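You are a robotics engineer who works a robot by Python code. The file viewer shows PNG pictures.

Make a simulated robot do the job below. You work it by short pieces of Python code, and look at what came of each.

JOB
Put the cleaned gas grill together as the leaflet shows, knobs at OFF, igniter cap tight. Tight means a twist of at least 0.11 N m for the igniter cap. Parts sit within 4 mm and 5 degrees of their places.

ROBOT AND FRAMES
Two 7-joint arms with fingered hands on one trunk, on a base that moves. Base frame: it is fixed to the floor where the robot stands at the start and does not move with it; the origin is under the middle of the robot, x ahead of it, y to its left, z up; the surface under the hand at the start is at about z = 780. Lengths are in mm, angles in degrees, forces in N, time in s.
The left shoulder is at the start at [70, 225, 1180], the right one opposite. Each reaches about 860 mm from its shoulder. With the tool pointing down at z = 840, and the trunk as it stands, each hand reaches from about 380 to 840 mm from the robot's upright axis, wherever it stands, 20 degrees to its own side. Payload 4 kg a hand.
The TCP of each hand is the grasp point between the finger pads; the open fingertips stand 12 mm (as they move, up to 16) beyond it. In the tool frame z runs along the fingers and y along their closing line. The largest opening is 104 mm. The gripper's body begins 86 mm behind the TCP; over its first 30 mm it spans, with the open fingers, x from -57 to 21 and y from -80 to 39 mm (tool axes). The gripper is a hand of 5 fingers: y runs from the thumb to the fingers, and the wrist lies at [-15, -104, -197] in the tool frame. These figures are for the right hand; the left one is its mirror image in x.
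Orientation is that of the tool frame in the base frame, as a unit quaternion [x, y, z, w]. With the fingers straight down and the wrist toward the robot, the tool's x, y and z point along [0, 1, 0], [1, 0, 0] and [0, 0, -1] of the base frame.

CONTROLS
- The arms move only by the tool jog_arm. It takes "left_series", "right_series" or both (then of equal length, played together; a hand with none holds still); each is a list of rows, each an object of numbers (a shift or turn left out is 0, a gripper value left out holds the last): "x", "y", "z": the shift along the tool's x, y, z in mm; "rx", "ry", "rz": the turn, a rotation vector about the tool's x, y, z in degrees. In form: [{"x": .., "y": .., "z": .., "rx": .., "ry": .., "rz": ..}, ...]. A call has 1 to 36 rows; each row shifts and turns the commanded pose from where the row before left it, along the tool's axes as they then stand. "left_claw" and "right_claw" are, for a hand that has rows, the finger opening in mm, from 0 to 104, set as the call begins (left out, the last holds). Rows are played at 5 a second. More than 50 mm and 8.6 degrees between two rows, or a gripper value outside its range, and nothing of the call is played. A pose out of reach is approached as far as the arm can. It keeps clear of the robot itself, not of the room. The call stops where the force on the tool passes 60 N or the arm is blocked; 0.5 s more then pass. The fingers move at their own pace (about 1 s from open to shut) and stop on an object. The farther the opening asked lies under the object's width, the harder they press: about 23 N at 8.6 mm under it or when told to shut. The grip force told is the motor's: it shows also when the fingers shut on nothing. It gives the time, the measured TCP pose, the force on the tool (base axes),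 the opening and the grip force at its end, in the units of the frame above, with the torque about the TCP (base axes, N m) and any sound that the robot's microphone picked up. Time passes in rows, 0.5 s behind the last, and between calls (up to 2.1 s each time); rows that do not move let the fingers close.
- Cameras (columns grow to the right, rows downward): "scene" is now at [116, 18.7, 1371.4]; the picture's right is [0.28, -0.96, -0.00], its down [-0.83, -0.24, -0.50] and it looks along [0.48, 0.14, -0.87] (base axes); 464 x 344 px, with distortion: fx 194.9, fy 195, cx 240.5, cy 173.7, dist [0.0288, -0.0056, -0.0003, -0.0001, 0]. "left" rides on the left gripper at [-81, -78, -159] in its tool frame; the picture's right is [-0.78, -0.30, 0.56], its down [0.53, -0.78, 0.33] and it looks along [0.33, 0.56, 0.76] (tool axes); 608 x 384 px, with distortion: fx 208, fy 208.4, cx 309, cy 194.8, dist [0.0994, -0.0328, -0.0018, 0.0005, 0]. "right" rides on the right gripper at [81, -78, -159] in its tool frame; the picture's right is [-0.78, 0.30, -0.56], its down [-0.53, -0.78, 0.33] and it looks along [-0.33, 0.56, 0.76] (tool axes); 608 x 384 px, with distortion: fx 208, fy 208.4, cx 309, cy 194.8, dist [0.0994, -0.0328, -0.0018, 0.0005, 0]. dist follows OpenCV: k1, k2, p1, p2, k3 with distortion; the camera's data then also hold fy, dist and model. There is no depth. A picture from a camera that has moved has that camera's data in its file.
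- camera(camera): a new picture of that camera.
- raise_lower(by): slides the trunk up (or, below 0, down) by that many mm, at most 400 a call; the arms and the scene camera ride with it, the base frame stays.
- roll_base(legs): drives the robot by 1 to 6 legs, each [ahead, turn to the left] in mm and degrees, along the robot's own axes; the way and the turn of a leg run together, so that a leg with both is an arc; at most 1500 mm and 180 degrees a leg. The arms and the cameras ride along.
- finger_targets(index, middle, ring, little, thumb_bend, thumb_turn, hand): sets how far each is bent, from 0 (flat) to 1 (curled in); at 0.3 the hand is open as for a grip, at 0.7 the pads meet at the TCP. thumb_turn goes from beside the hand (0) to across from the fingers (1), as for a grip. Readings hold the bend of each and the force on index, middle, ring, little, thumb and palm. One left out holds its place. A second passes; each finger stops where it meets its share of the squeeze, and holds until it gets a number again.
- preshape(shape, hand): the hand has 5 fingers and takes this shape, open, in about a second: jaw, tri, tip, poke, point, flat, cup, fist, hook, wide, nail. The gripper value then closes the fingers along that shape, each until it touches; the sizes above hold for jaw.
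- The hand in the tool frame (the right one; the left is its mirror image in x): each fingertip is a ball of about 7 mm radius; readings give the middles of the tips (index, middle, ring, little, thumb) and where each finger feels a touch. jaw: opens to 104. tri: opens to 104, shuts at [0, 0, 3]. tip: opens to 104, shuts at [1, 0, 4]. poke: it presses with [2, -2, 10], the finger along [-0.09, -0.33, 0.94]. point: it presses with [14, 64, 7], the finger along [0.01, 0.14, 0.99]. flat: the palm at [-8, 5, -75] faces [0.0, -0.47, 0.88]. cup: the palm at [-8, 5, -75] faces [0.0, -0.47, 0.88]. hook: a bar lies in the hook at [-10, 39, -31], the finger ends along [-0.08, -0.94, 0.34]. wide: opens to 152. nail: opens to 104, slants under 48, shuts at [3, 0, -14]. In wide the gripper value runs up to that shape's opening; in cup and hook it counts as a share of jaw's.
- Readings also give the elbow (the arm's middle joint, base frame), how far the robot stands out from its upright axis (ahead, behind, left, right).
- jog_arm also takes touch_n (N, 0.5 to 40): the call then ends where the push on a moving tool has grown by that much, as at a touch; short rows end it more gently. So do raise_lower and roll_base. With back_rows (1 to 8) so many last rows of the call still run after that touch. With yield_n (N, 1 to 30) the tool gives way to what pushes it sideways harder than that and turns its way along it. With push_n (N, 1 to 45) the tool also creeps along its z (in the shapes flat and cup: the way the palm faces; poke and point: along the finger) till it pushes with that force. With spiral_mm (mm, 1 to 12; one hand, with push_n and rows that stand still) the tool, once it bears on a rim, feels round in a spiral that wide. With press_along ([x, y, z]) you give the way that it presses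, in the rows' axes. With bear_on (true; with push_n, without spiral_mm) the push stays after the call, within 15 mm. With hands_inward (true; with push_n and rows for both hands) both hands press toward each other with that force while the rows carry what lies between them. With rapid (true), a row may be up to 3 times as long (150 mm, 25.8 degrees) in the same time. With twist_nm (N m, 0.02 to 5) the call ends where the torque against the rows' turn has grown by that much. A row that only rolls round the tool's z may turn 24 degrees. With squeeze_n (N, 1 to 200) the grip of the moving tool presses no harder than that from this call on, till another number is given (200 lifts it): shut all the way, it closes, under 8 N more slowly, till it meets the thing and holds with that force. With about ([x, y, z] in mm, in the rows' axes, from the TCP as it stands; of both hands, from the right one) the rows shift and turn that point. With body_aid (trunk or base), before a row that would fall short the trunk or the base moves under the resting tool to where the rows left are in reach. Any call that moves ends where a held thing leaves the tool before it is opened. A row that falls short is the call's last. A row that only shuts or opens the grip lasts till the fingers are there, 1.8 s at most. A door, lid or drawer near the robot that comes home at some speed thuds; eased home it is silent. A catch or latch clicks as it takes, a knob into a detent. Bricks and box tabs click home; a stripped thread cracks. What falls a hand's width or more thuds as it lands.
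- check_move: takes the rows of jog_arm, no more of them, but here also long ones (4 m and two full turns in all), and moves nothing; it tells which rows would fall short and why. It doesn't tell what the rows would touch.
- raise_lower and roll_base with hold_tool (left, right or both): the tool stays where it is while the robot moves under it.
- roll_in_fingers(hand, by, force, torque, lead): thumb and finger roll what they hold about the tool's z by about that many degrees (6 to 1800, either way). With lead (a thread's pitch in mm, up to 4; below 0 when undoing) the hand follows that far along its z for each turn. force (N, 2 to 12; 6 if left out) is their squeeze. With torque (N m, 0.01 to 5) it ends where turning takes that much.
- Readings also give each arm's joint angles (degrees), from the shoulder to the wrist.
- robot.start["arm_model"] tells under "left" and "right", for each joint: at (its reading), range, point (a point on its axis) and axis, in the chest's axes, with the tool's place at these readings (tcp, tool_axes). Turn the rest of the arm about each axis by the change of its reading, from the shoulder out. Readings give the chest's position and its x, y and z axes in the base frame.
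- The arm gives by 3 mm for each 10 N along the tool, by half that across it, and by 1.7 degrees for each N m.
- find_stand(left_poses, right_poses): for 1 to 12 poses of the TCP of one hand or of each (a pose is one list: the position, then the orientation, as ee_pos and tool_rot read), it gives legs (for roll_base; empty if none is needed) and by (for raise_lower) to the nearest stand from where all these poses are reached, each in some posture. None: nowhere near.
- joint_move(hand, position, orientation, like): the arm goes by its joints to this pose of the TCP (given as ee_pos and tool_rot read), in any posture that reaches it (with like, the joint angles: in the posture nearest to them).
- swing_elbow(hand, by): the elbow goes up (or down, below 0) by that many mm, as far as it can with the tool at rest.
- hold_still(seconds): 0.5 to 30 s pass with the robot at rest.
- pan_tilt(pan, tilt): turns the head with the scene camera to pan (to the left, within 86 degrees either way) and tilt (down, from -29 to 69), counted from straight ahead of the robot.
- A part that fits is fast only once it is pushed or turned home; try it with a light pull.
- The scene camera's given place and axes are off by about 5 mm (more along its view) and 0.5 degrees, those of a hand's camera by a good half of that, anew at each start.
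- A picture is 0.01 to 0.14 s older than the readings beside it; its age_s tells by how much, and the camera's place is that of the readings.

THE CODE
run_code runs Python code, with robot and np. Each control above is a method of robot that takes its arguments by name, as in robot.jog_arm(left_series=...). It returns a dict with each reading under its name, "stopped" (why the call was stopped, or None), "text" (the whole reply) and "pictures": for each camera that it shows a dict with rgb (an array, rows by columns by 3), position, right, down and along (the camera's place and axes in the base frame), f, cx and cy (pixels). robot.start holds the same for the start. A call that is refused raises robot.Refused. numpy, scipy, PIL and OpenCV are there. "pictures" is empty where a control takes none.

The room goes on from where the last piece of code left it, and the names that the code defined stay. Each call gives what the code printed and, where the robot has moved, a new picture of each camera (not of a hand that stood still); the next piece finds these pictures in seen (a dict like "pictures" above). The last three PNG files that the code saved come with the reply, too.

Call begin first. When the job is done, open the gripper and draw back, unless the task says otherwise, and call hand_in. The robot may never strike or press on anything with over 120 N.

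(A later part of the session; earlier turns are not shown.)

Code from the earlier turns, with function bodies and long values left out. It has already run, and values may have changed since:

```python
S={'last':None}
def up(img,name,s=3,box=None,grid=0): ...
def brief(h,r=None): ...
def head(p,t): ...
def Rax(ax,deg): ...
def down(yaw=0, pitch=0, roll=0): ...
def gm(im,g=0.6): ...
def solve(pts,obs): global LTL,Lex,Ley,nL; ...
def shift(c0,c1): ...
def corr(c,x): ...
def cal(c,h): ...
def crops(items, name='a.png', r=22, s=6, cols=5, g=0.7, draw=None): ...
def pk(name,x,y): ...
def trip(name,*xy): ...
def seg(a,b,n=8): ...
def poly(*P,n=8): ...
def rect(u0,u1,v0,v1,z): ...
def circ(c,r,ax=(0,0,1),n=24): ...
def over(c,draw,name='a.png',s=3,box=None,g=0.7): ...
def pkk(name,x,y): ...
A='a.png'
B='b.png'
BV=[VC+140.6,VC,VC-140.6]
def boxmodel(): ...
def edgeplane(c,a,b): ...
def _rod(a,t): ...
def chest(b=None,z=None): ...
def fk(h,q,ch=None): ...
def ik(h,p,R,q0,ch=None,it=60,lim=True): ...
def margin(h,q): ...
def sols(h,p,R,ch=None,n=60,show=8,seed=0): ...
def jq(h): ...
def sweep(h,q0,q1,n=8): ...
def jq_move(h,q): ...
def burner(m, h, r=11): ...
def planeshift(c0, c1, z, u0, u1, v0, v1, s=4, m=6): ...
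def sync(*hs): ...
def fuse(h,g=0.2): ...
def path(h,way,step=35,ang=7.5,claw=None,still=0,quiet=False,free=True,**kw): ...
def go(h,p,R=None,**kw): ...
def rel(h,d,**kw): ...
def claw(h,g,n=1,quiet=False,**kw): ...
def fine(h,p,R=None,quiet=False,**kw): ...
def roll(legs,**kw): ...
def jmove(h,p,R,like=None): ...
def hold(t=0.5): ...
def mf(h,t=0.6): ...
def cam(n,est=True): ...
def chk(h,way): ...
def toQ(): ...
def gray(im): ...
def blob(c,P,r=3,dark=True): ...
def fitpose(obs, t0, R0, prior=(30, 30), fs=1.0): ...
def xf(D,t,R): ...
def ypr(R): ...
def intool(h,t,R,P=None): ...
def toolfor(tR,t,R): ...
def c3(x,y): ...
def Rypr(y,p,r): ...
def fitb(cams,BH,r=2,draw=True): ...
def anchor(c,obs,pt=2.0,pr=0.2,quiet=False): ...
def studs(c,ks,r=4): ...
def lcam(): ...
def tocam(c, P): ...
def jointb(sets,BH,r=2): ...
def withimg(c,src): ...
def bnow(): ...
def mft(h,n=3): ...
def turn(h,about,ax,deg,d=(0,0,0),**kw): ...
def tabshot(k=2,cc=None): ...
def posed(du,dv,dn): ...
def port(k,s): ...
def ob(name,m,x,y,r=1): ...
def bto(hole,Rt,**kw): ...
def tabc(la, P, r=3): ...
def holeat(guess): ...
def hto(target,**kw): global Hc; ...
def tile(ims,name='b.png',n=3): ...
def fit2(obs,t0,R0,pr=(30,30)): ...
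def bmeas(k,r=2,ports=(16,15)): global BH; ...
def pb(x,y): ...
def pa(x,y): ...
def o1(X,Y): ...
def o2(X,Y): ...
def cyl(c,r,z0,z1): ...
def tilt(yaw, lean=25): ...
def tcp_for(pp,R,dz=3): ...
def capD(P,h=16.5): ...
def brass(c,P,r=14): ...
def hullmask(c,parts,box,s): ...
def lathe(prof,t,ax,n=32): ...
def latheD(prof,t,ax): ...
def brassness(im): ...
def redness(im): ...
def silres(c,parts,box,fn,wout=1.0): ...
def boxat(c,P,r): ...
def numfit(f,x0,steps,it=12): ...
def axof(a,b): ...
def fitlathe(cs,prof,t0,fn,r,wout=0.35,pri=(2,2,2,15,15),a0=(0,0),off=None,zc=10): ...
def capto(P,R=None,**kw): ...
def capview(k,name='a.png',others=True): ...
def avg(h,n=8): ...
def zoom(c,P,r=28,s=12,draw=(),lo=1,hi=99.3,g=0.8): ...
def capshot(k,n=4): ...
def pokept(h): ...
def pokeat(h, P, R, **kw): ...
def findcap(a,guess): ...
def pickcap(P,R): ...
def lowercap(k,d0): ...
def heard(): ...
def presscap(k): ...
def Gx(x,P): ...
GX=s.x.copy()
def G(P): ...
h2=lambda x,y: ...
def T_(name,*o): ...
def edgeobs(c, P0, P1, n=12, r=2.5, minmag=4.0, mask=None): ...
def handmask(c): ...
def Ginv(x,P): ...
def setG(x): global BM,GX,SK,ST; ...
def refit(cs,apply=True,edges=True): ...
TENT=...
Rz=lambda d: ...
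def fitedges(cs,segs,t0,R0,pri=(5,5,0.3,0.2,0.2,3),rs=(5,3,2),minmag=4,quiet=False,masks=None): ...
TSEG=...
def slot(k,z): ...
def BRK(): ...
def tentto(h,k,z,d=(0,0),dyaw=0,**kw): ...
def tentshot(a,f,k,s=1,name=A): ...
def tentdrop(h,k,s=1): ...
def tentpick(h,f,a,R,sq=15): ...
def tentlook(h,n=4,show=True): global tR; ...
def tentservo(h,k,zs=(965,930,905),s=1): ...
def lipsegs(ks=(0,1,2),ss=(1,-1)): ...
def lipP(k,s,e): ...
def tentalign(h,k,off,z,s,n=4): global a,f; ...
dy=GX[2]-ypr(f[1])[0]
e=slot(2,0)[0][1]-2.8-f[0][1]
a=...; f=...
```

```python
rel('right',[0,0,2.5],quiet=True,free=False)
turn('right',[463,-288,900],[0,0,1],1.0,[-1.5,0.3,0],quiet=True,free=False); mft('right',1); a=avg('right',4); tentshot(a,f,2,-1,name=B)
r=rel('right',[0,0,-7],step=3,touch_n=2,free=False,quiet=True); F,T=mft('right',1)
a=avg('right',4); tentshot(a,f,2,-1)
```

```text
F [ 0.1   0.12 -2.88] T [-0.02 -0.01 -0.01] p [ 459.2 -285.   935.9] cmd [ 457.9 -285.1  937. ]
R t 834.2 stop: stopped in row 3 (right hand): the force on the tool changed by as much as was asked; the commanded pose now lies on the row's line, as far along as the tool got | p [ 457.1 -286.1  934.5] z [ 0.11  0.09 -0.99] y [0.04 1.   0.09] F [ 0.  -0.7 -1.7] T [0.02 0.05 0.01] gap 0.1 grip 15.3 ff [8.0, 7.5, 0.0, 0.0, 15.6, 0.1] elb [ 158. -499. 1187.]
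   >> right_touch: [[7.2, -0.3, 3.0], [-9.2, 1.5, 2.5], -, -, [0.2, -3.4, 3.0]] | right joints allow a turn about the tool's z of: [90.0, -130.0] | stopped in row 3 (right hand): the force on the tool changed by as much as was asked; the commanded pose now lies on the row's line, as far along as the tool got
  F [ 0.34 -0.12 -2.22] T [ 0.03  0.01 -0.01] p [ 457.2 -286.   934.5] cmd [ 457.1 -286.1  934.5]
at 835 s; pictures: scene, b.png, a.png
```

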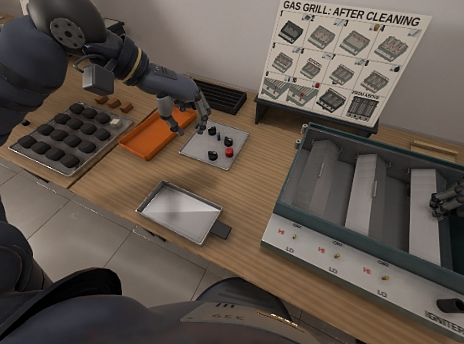

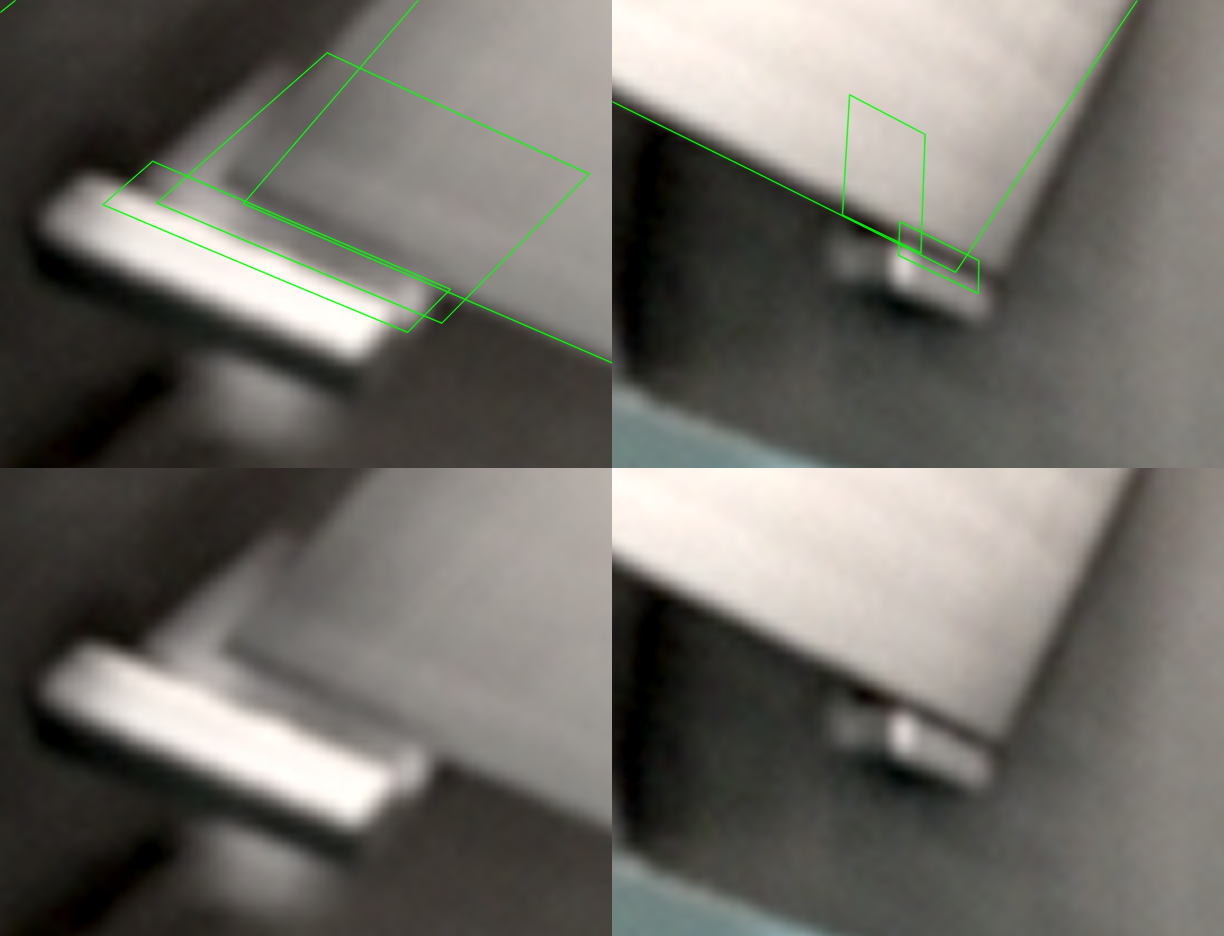

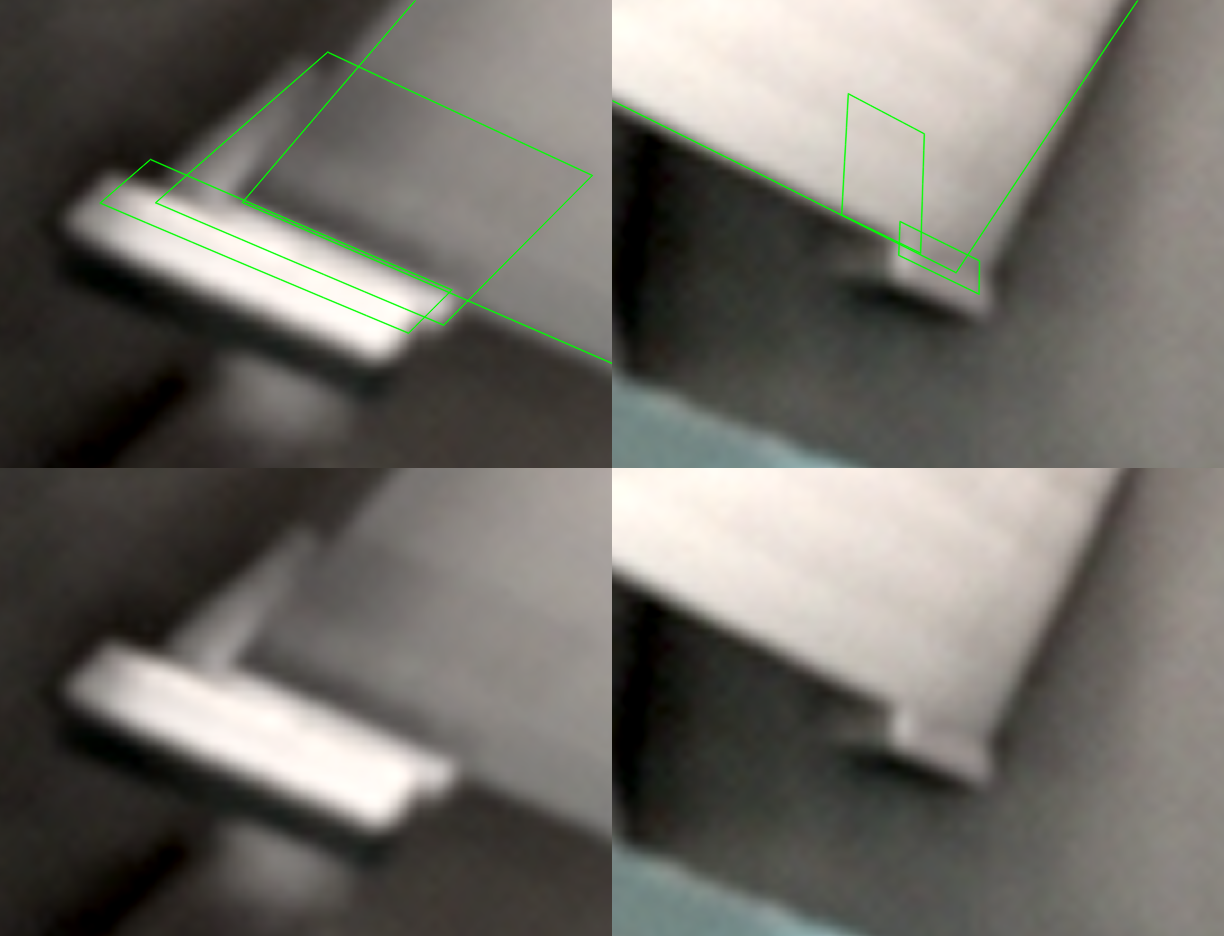

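```python
rel('right',[0,0,2],quiet=True,free=False)
turn('right',[330,-285,900],[0,0,1],0.9,[0,0,0],quiet=True,free=False); mft('right',1); a=avg('right',4); tentshot(a,f,2,-1,name=B)
r=rel('right',[0,0,-6],step=2,touch_n=2,free=False,quiet=True); F,T=mft('right',1)
a=avg('right',4); tentshot(a,f,2,-1)
```

```text
F [-0.35  0.06 -2.99] T [-0.    0.04  0.  ] p [ 457.9 -282.5  935.9] cmd [ 457.1 -284.1  936.5]
R t 837.4 stop: stopped in row 3 (right hand): the force on the tool changed by as much as was asked; the commanded pose now lies on the row's line, as far along as the tool got | p [ 458.1 -283.2  932.8] z [ 0.1   0.09 -0.99] y [0.02 1.   0.09] F [-0.4  0.3 -1.5] T [ 0.02 -0.03  0.01] gap 0.1 grip 15.1 ff [7.3, 7.0, 0.0, 0.0, 14.3, 0.1] elb [ 159. -496. 1184.]
   >> right_touch: [[7.9, 0.5, 3.3], [-8.3, 1.0, 2.9], -, -, [-0.4, -3.5, 3.4]] | right joints allow a turn about the tool's z of: [90.0, -130.0] | stopped in row 3 (right hand): the force on the tool changed by as much as was asked; the commanded pose now lies on the row's line, as far along as the tool got
  F [-0.11 -0.31 -1.82] T [ 0.01 -0.    0.01] p [ 458.2 -283.1  932.8] cmd [ 458.1 -283.2  932.8]
at 838 s; pictures: scene, b.png, a.png
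```

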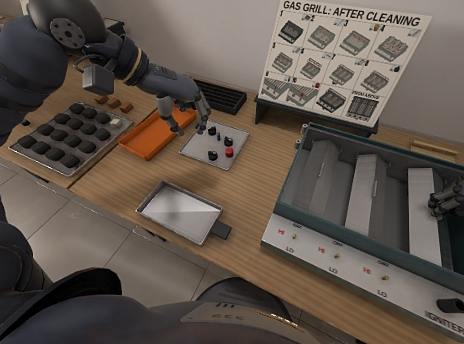

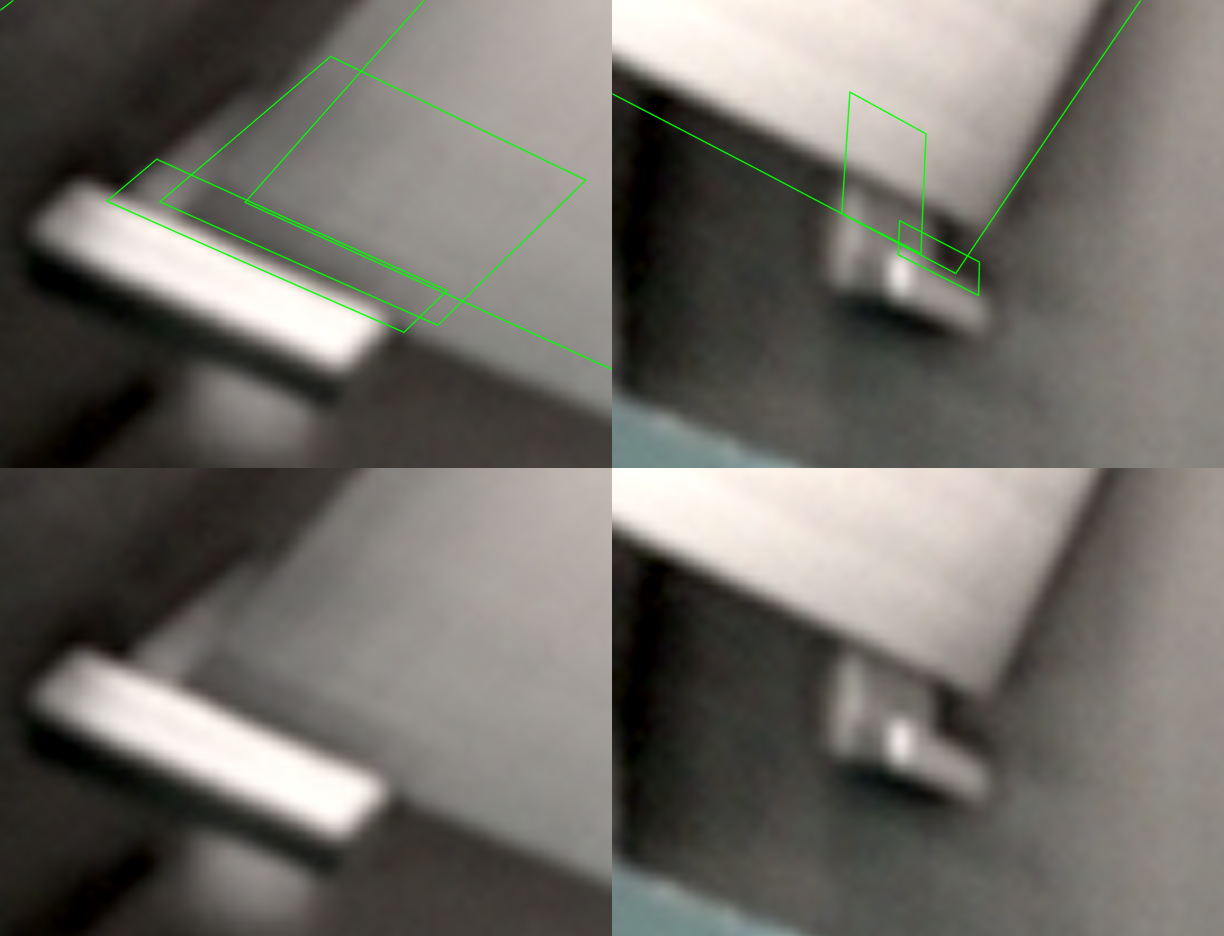

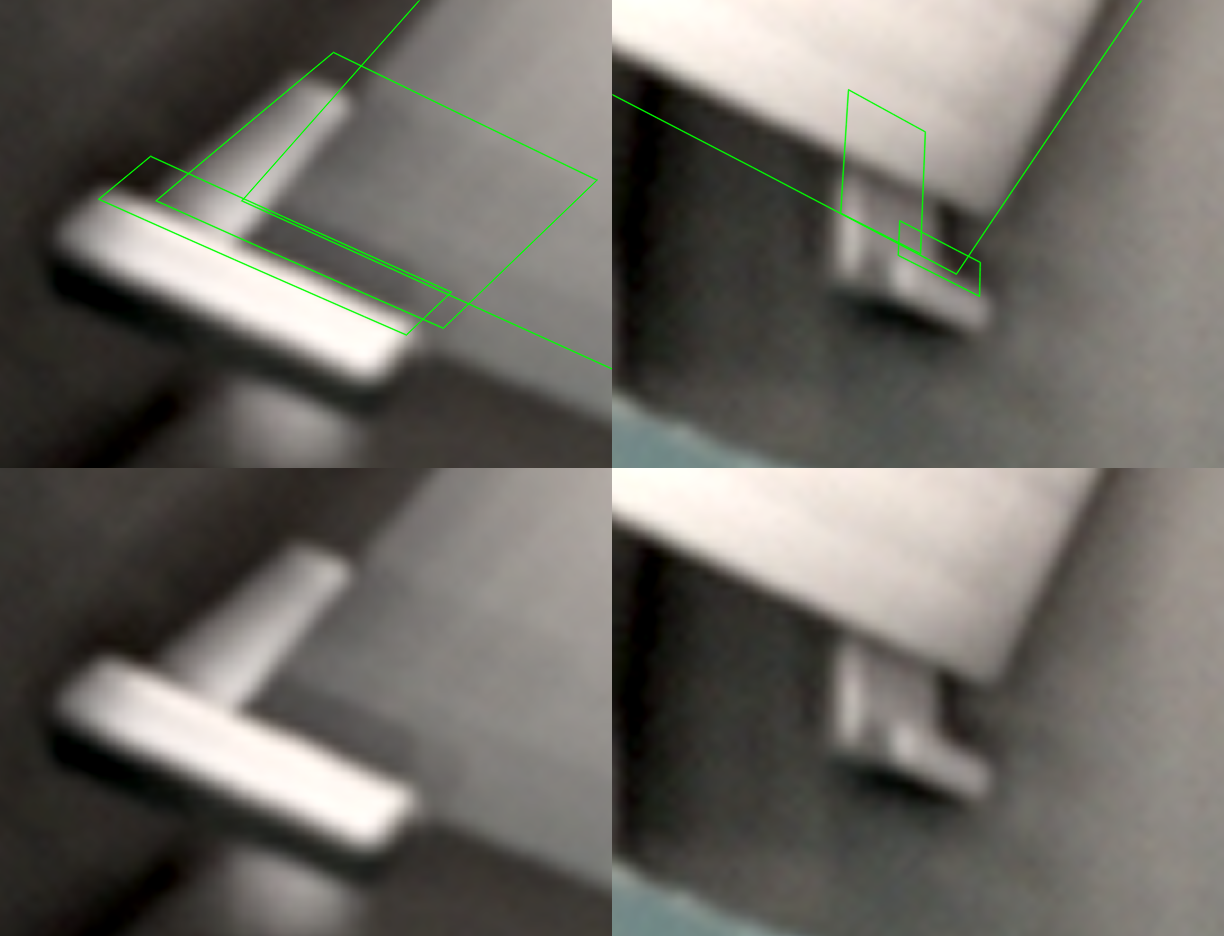

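```python
ims=[]
def back(a): return zoom(a,G([599,BV[2]-43,898]),(24,18),8)
def front(a): return zoom(a,G([327,BV[2]-43,898]),(24,18),8)
rel('right',[0,0,-0.7],quiet=True,free=False)
for i in range(4):
    turn('right',[330,-285,900],[0,0,1],-0.3,[0,0,-0.3],quiet=True,free=False); F,T=mft('right',1); a=avg('right',3); ims+=[front(a),back(a)]
    if F[2]<-2.6: break
tile(ims,A,4)
```

```text
F [-0.6   0.48  0.49] T [ 0.01  0.02 -0.02] p [ 457.4 -284.   932.9] cmd [ 458.1 -283.9  931.8]
  F [-1.    0.06  1.26] T [ 0.02  0.03 -0.02] p [ 457.6 -285.   933.3] cmd [ 458.1 -284.6  931.5]
  F [0.66 0.73 0.84] T [ 0.04 -0.03 -0.03] p [ 458.1 -285.   933.6] cmd [ 458.1 -285.2  931.2]
  F [1.42 1.13 0.79] T [0.05 0.03 0.03] p [ 458.  -285.   933.6] cmd [ 458.1 -285.9  930.9]
at 842 s; pictures: scene, a.png
```

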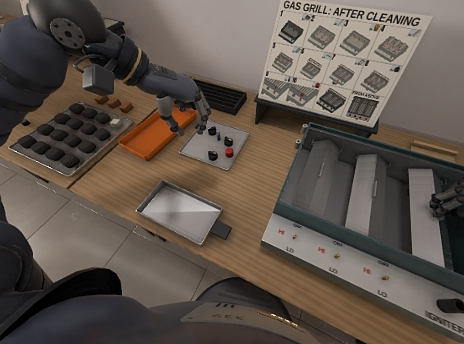

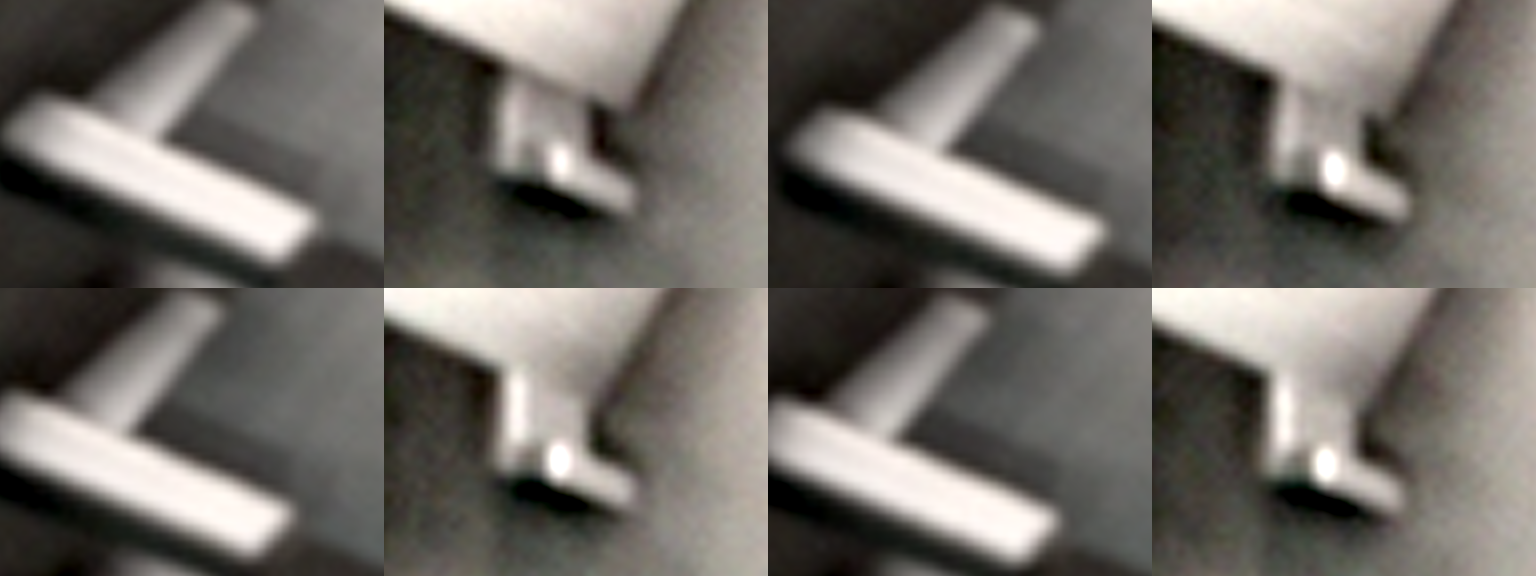

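```python
a=avg('right',8)
NS=[s for s in TSEG if not (s[0][1]>0)]
for r0 in (-3,0,3,6):
    ff=fitedges([a],TSEG,[463,-286,896],Rz(-0.5)@Rax([1,0,0],r0+1e-6),pri=(2,2,2,2,2,2),rs=(5,3,2),minmag=2)
ff=fitedges([a],NS,[463,-286,896],Rz(-0.5)@Rax([1,0,0],3),pri=(2,2,2,2,2,2),rs=(5,3,2),minmag=2)
over(a,xf(TENT,*ff),B,2,g=0.5)
s=head(-30,45); s=avg('scene',6)
tile([zoom(s,G([599,BV[2]+10,900]),(30,22),10),zoom(s,G([599,BV[1]+10,900]),(30,22),10),zoom(a,G([327,BV[2]+43,898]),(30,22),10),zoom(a,G([327,BV[2]+43,898]),(30,22),10,BRK()+xf(TENT,*ff))],A,2)
```

```text
fit [ 461.9 -286.5  898.5] ypr [ 0.17 -0.68  4.61] n 40 med 0.15
fit [ 461.9 -286.5  898.5] ypr [ 0.16 -0.68  4.65] n 40 med 0.13
fit [ 461.9 -286.4  898.5] ypr [ 0.16 -0.69  4.66] n 40 med 0.14
fit [ 461.9 -286.4  898.5] ypr [ 0.13 -0.78  5.06] n 40 med 0.15
fit [ 461.3 -286.   896.1] ypr [-0.15 -1.85  3.79] n 30 med 0.08
at 844 s; pictures: scene, b.png, a.png
```

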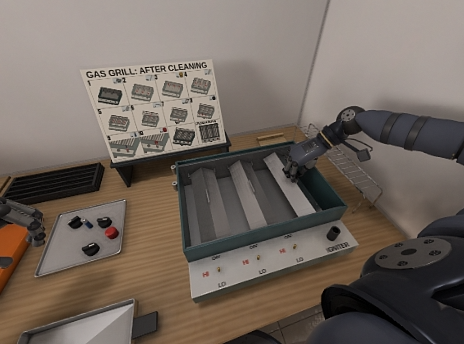

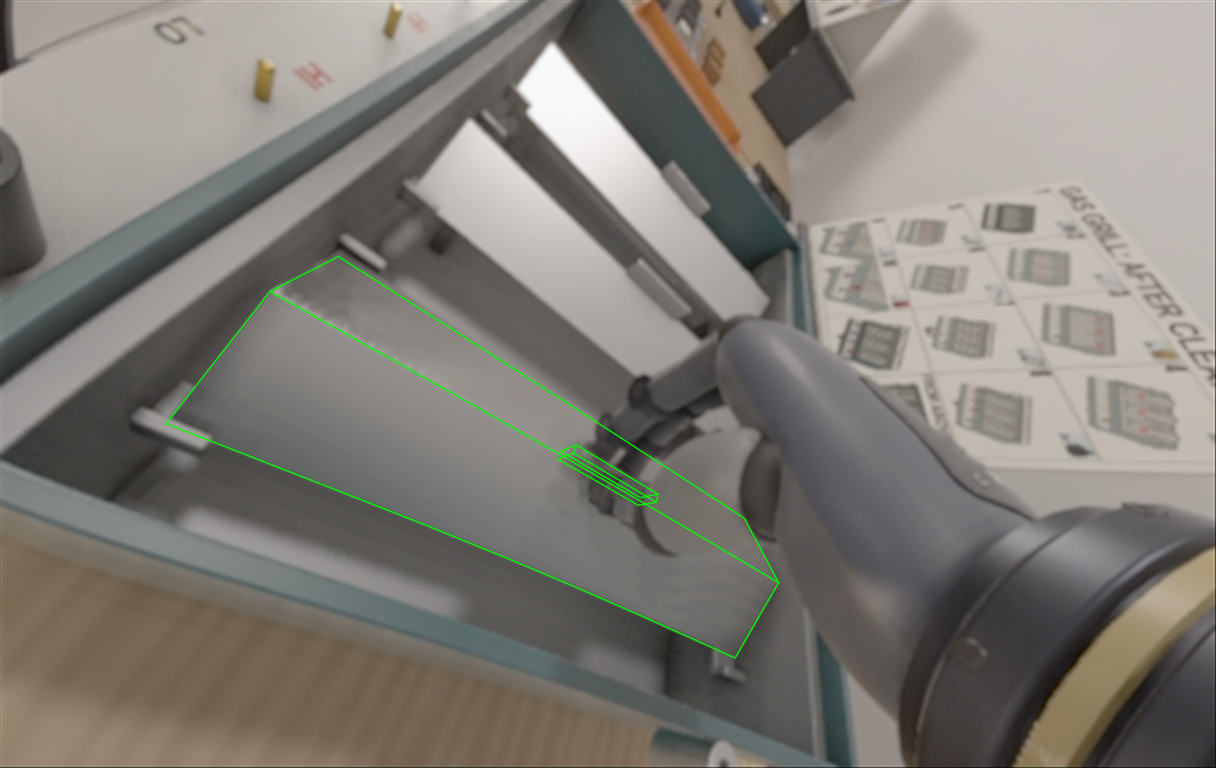

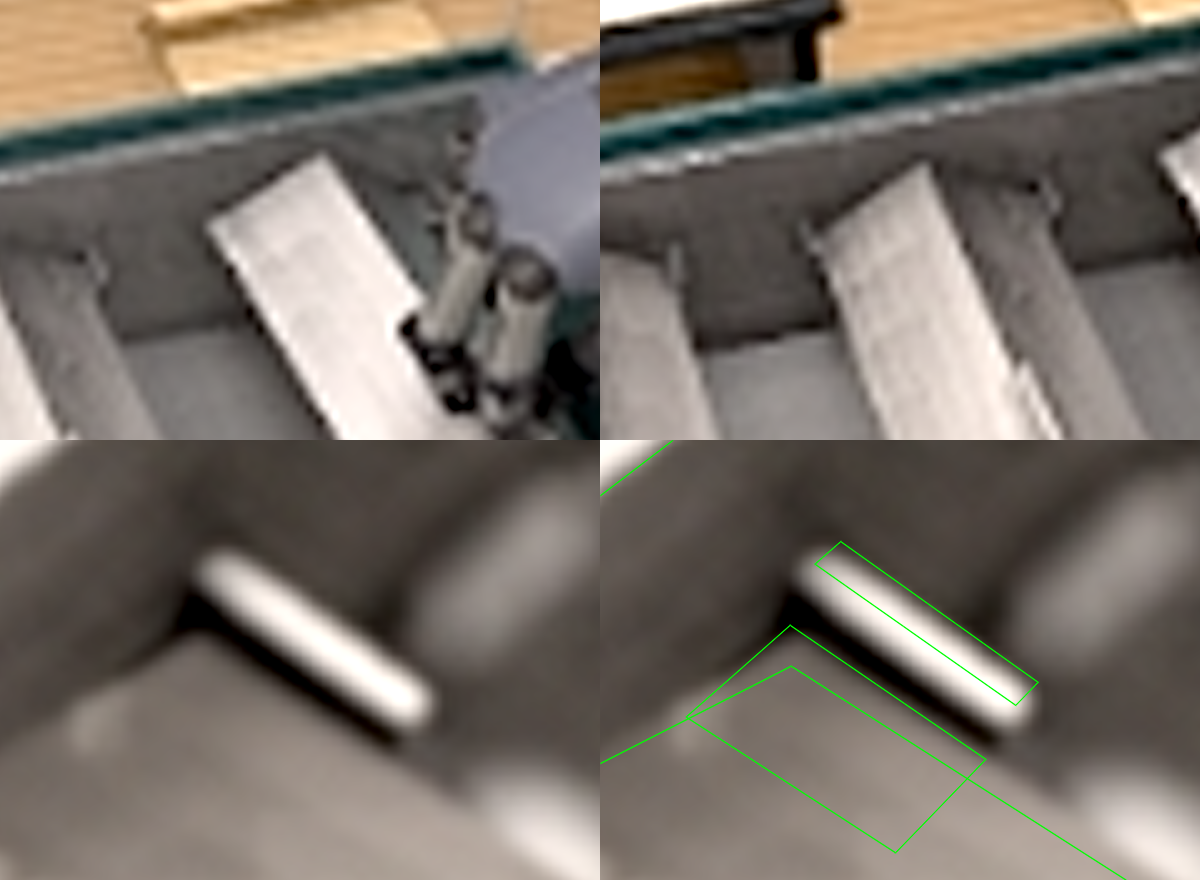

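```python
ims=[]
def shot():
    global a
    F,T=mft('right',1); a=avg('right',3); ims.extend([front(a),back(a)]); return F
rel('right',[0,0,4],quiet=True,free=False); shot()
turn('right',[330,-285,900],[0,0,1],-0.6,[0,-0.5,0],quiet=True,free=False); shot()
ff=fitedges([a],TSEG,[462,-287,899],Rz(-1)@Rax([1,0,0],4),pri=(2,2,2,2,2,2),rs=(5,3,2),minmag=2)
tile(ims,A,4)
```

```text
F [ 0.03 -0.09 -2.82] T [-0.01  0.02 -0.01] p [ 457.3 -287.2  935.7] cmd [ 458.1 -285.9  934.9]
  F [ 0.11  0.27 -2.7 ] T [0.02 0.04 0.02] p [ 458.6 -288.2  935.5] cmd [ 458.1 -287.8  934.9]
fit [ 460.9 -288.5  901.1] ypr [-1.16 -0.42  3.64] n 40 med 0.21
at 846 s; pictures: scene, a.png
```

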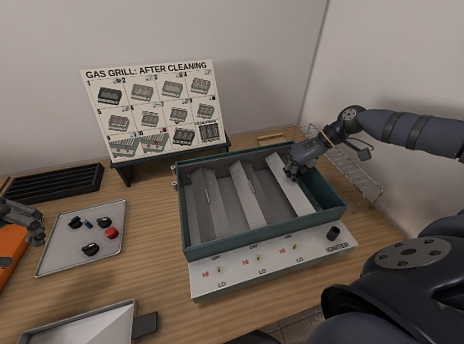

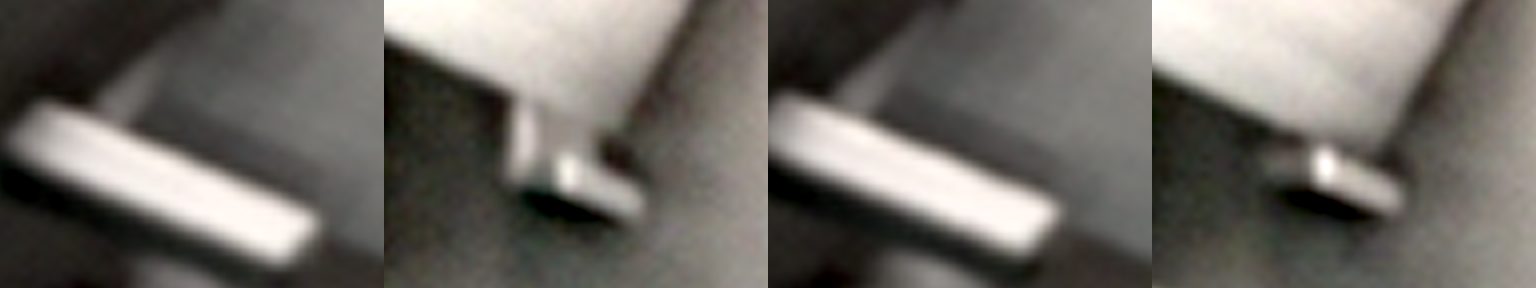

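```python
ims=[]
turn('right',[461,-330,898],[1,0,0],-3.5,[0,0.3,-2],quiet=True,free=False,ang=1); F=shot()
for i in range(4):
    if F[2]>0.3: break
    rel('right',[0,0,-1.3],quiet=True,free=False); F=shot()
ff=fitedges([a],TSEG,[462,-287,894],Rz(-1.1),pri=(2,2,2,2,2,2),rs=(5,3,2),minmag=2)
tile(ims,A,4); over(a,xf(TENT,*ff),B,2,g=0.5)
```

```text
F [-0.41  0.21 -3.5 ] T [-0.04  0.03 -0.03] p [ 457.6 -286.   930.9] cmd [ 458.1 -285.3  930.3]
  F [-0.16  0.08 -2.91] T [-0.01 -0.02 -0.01] p [ 458.5 -285.4  929.6] cmd [ 458.1 -285.3  929. ]
  F [ 0.28 -0.35 -0.63] T [-0.01  0.   -0.01] p [ 458.2 -284.3  929.9] cmd [ 458.1 -285.3  927.7]
  F [ 0.02 -0.    2.49] T [0.03 0.03 0.  ] p [ 458.2 -284.3  929.6] cmd [ 458.1 -285.3  926.4]
fit [ 460.6 -287.4  893.3] ypr [-0.93 -0.15 -0.33] n 38 med 0.08
at 851 s; pictures: scene, right, a.png, b.png
```

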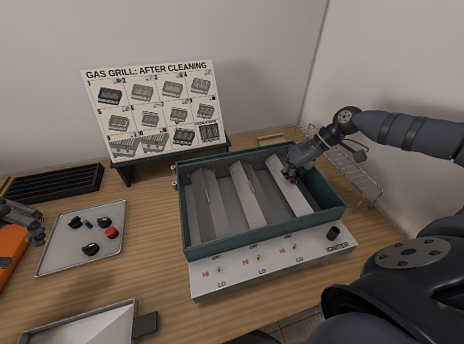

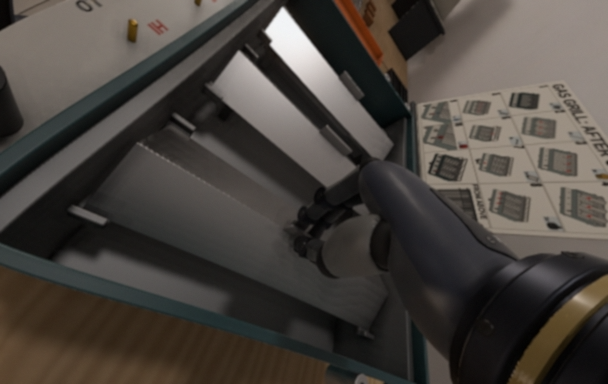

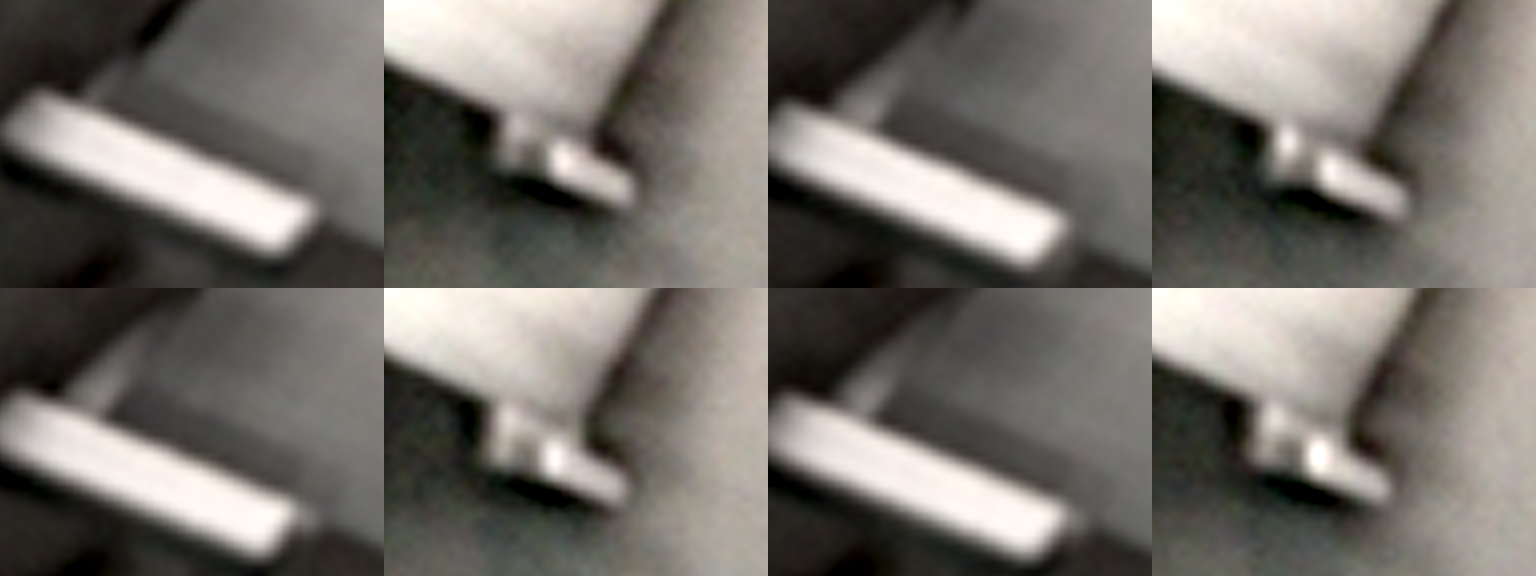

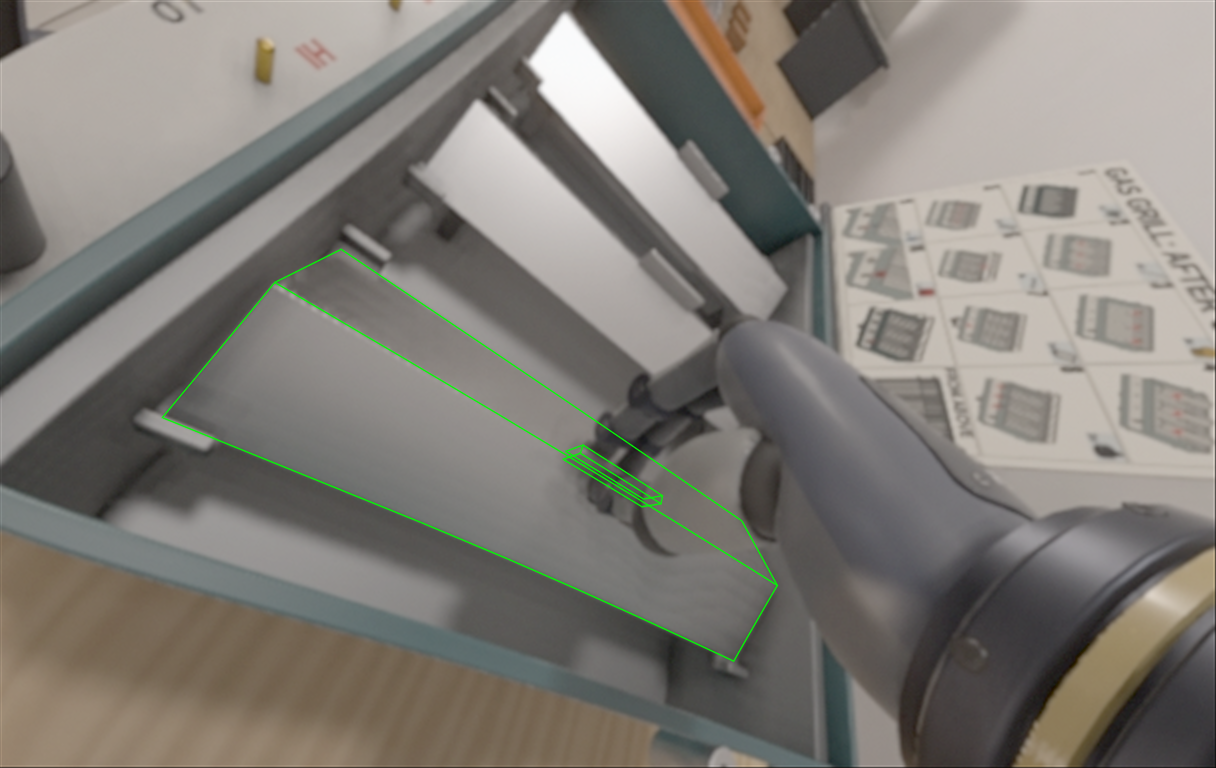

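```python
rel('right',[0,0,3],quiet=True,free=False); rel('right',[1.5,0.3,0],quiet=True,free=False); rel('right',[0,0,-2.3],quiet=True,free=False); mft('right',1)
claw('right',24,4,quiet=True); rel('right',[0,0,30],step=10,quiet=True); hold(0.5); a=avg('right',6)
f=fitedges([a],TSEG,*slot(2,893.5),pri=(3,3,1.5,1,1,2),minmag=2); print(slot(2,893.5)[0]); tentshot(a,f,2,-1)
go('right',[500,-270,1040],down(80),quiet=True); hold(0.5); a=avg('right',6)
D=BRK()+sum([xf(TENT[:2],*slot(k,893.5)) for k in range(3)],[])
over(a,D,B,2,g=0.6)
```

```text
F [ 0.25 -0.43 -1.73] T [ 0.03  0.   -0.01] p [ 458.5 -285.4  930.1] cmd [ 459.6 -285.   927.1]
fit [ 462.1 -288.   894.4] ypr [-0.9  -0.09 -0.6 ] n 39 med 0.1
[ 462.48 -285.17  893.5 ]
at 858 s; pictures: scene, right, a.png, b.png
```

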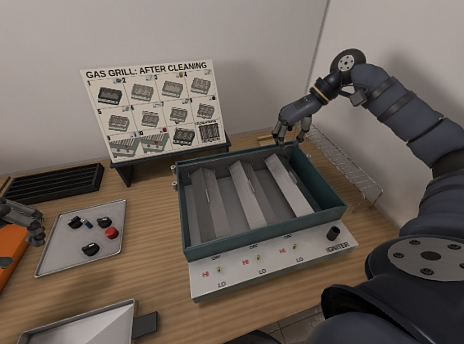

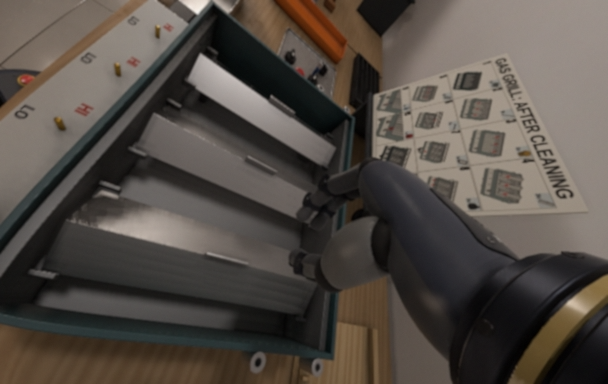

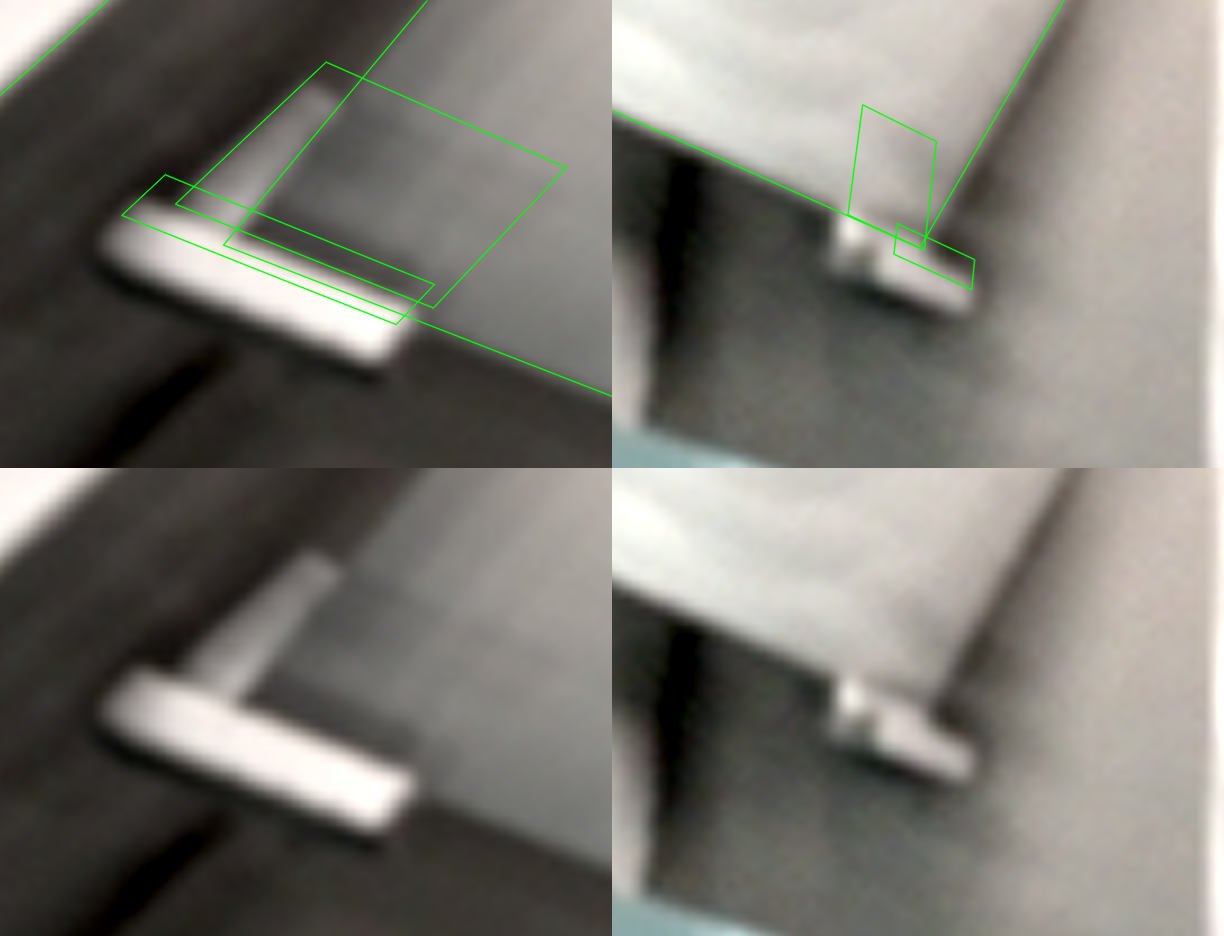

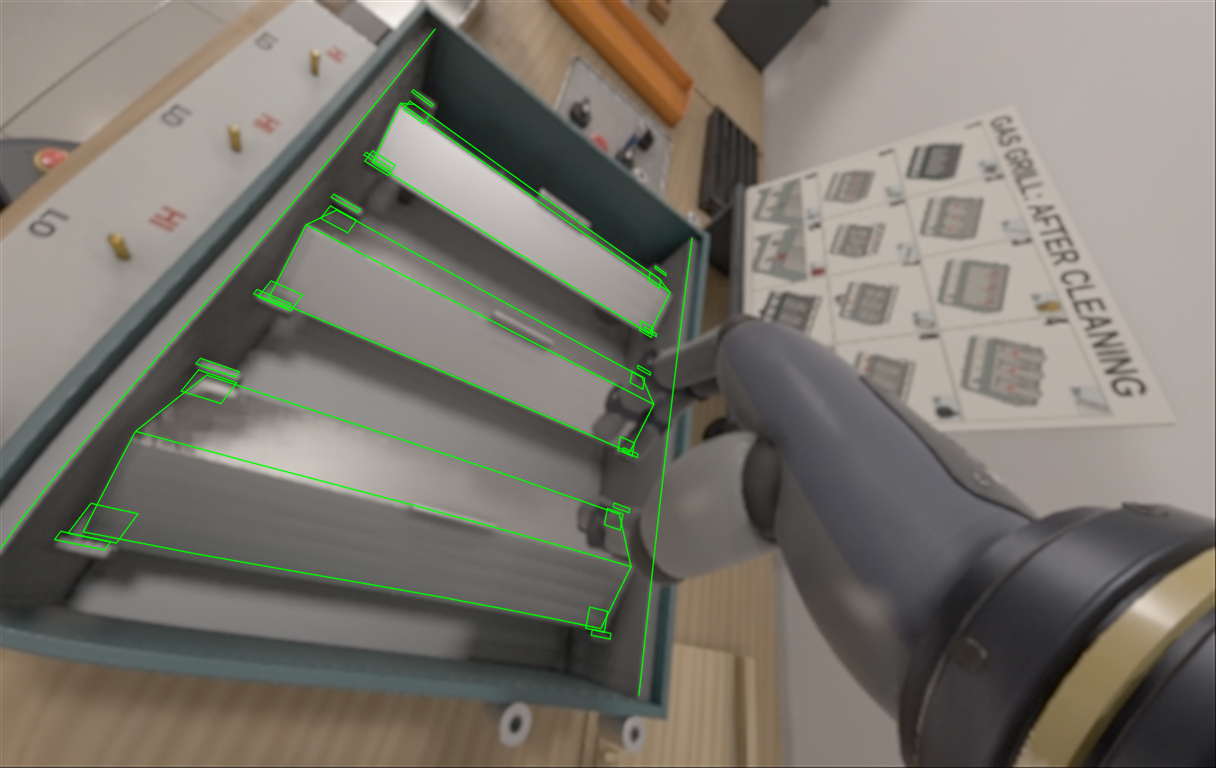

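```python
go('right',[440,-230,1080],down(50),quiet=False)
s1=head(80,45); up(gm(s1,0.8),A,2)
s2=head(30,50); up(gm(s2,0.8),B,3)
print([l for l in S['last']['text'].split('\n') if 'stands' in l or 'out' in l])
```

```text
R t 859.8 stop: None | p [ 439.8 -229.9 1081.7] z [ 0. -0. -1.] y [0.65 0.76 0.  ] F [0.2 0.2 0.2] T [-0.01 -0.03  0.  ] gap 23.0 grip 0.1 ff [0.0, 0.1, 0.0, 0.0, 0.1, 0.1] elb [ 143. -502. 1211.]
   >> right joints allow a turn about the tool's z of: [70.0, -170.0]
['stands out: [488.0, 270.0, 593.0, 623.0]']
at 864 s; pictures: scene, right, a.png, b.png
```

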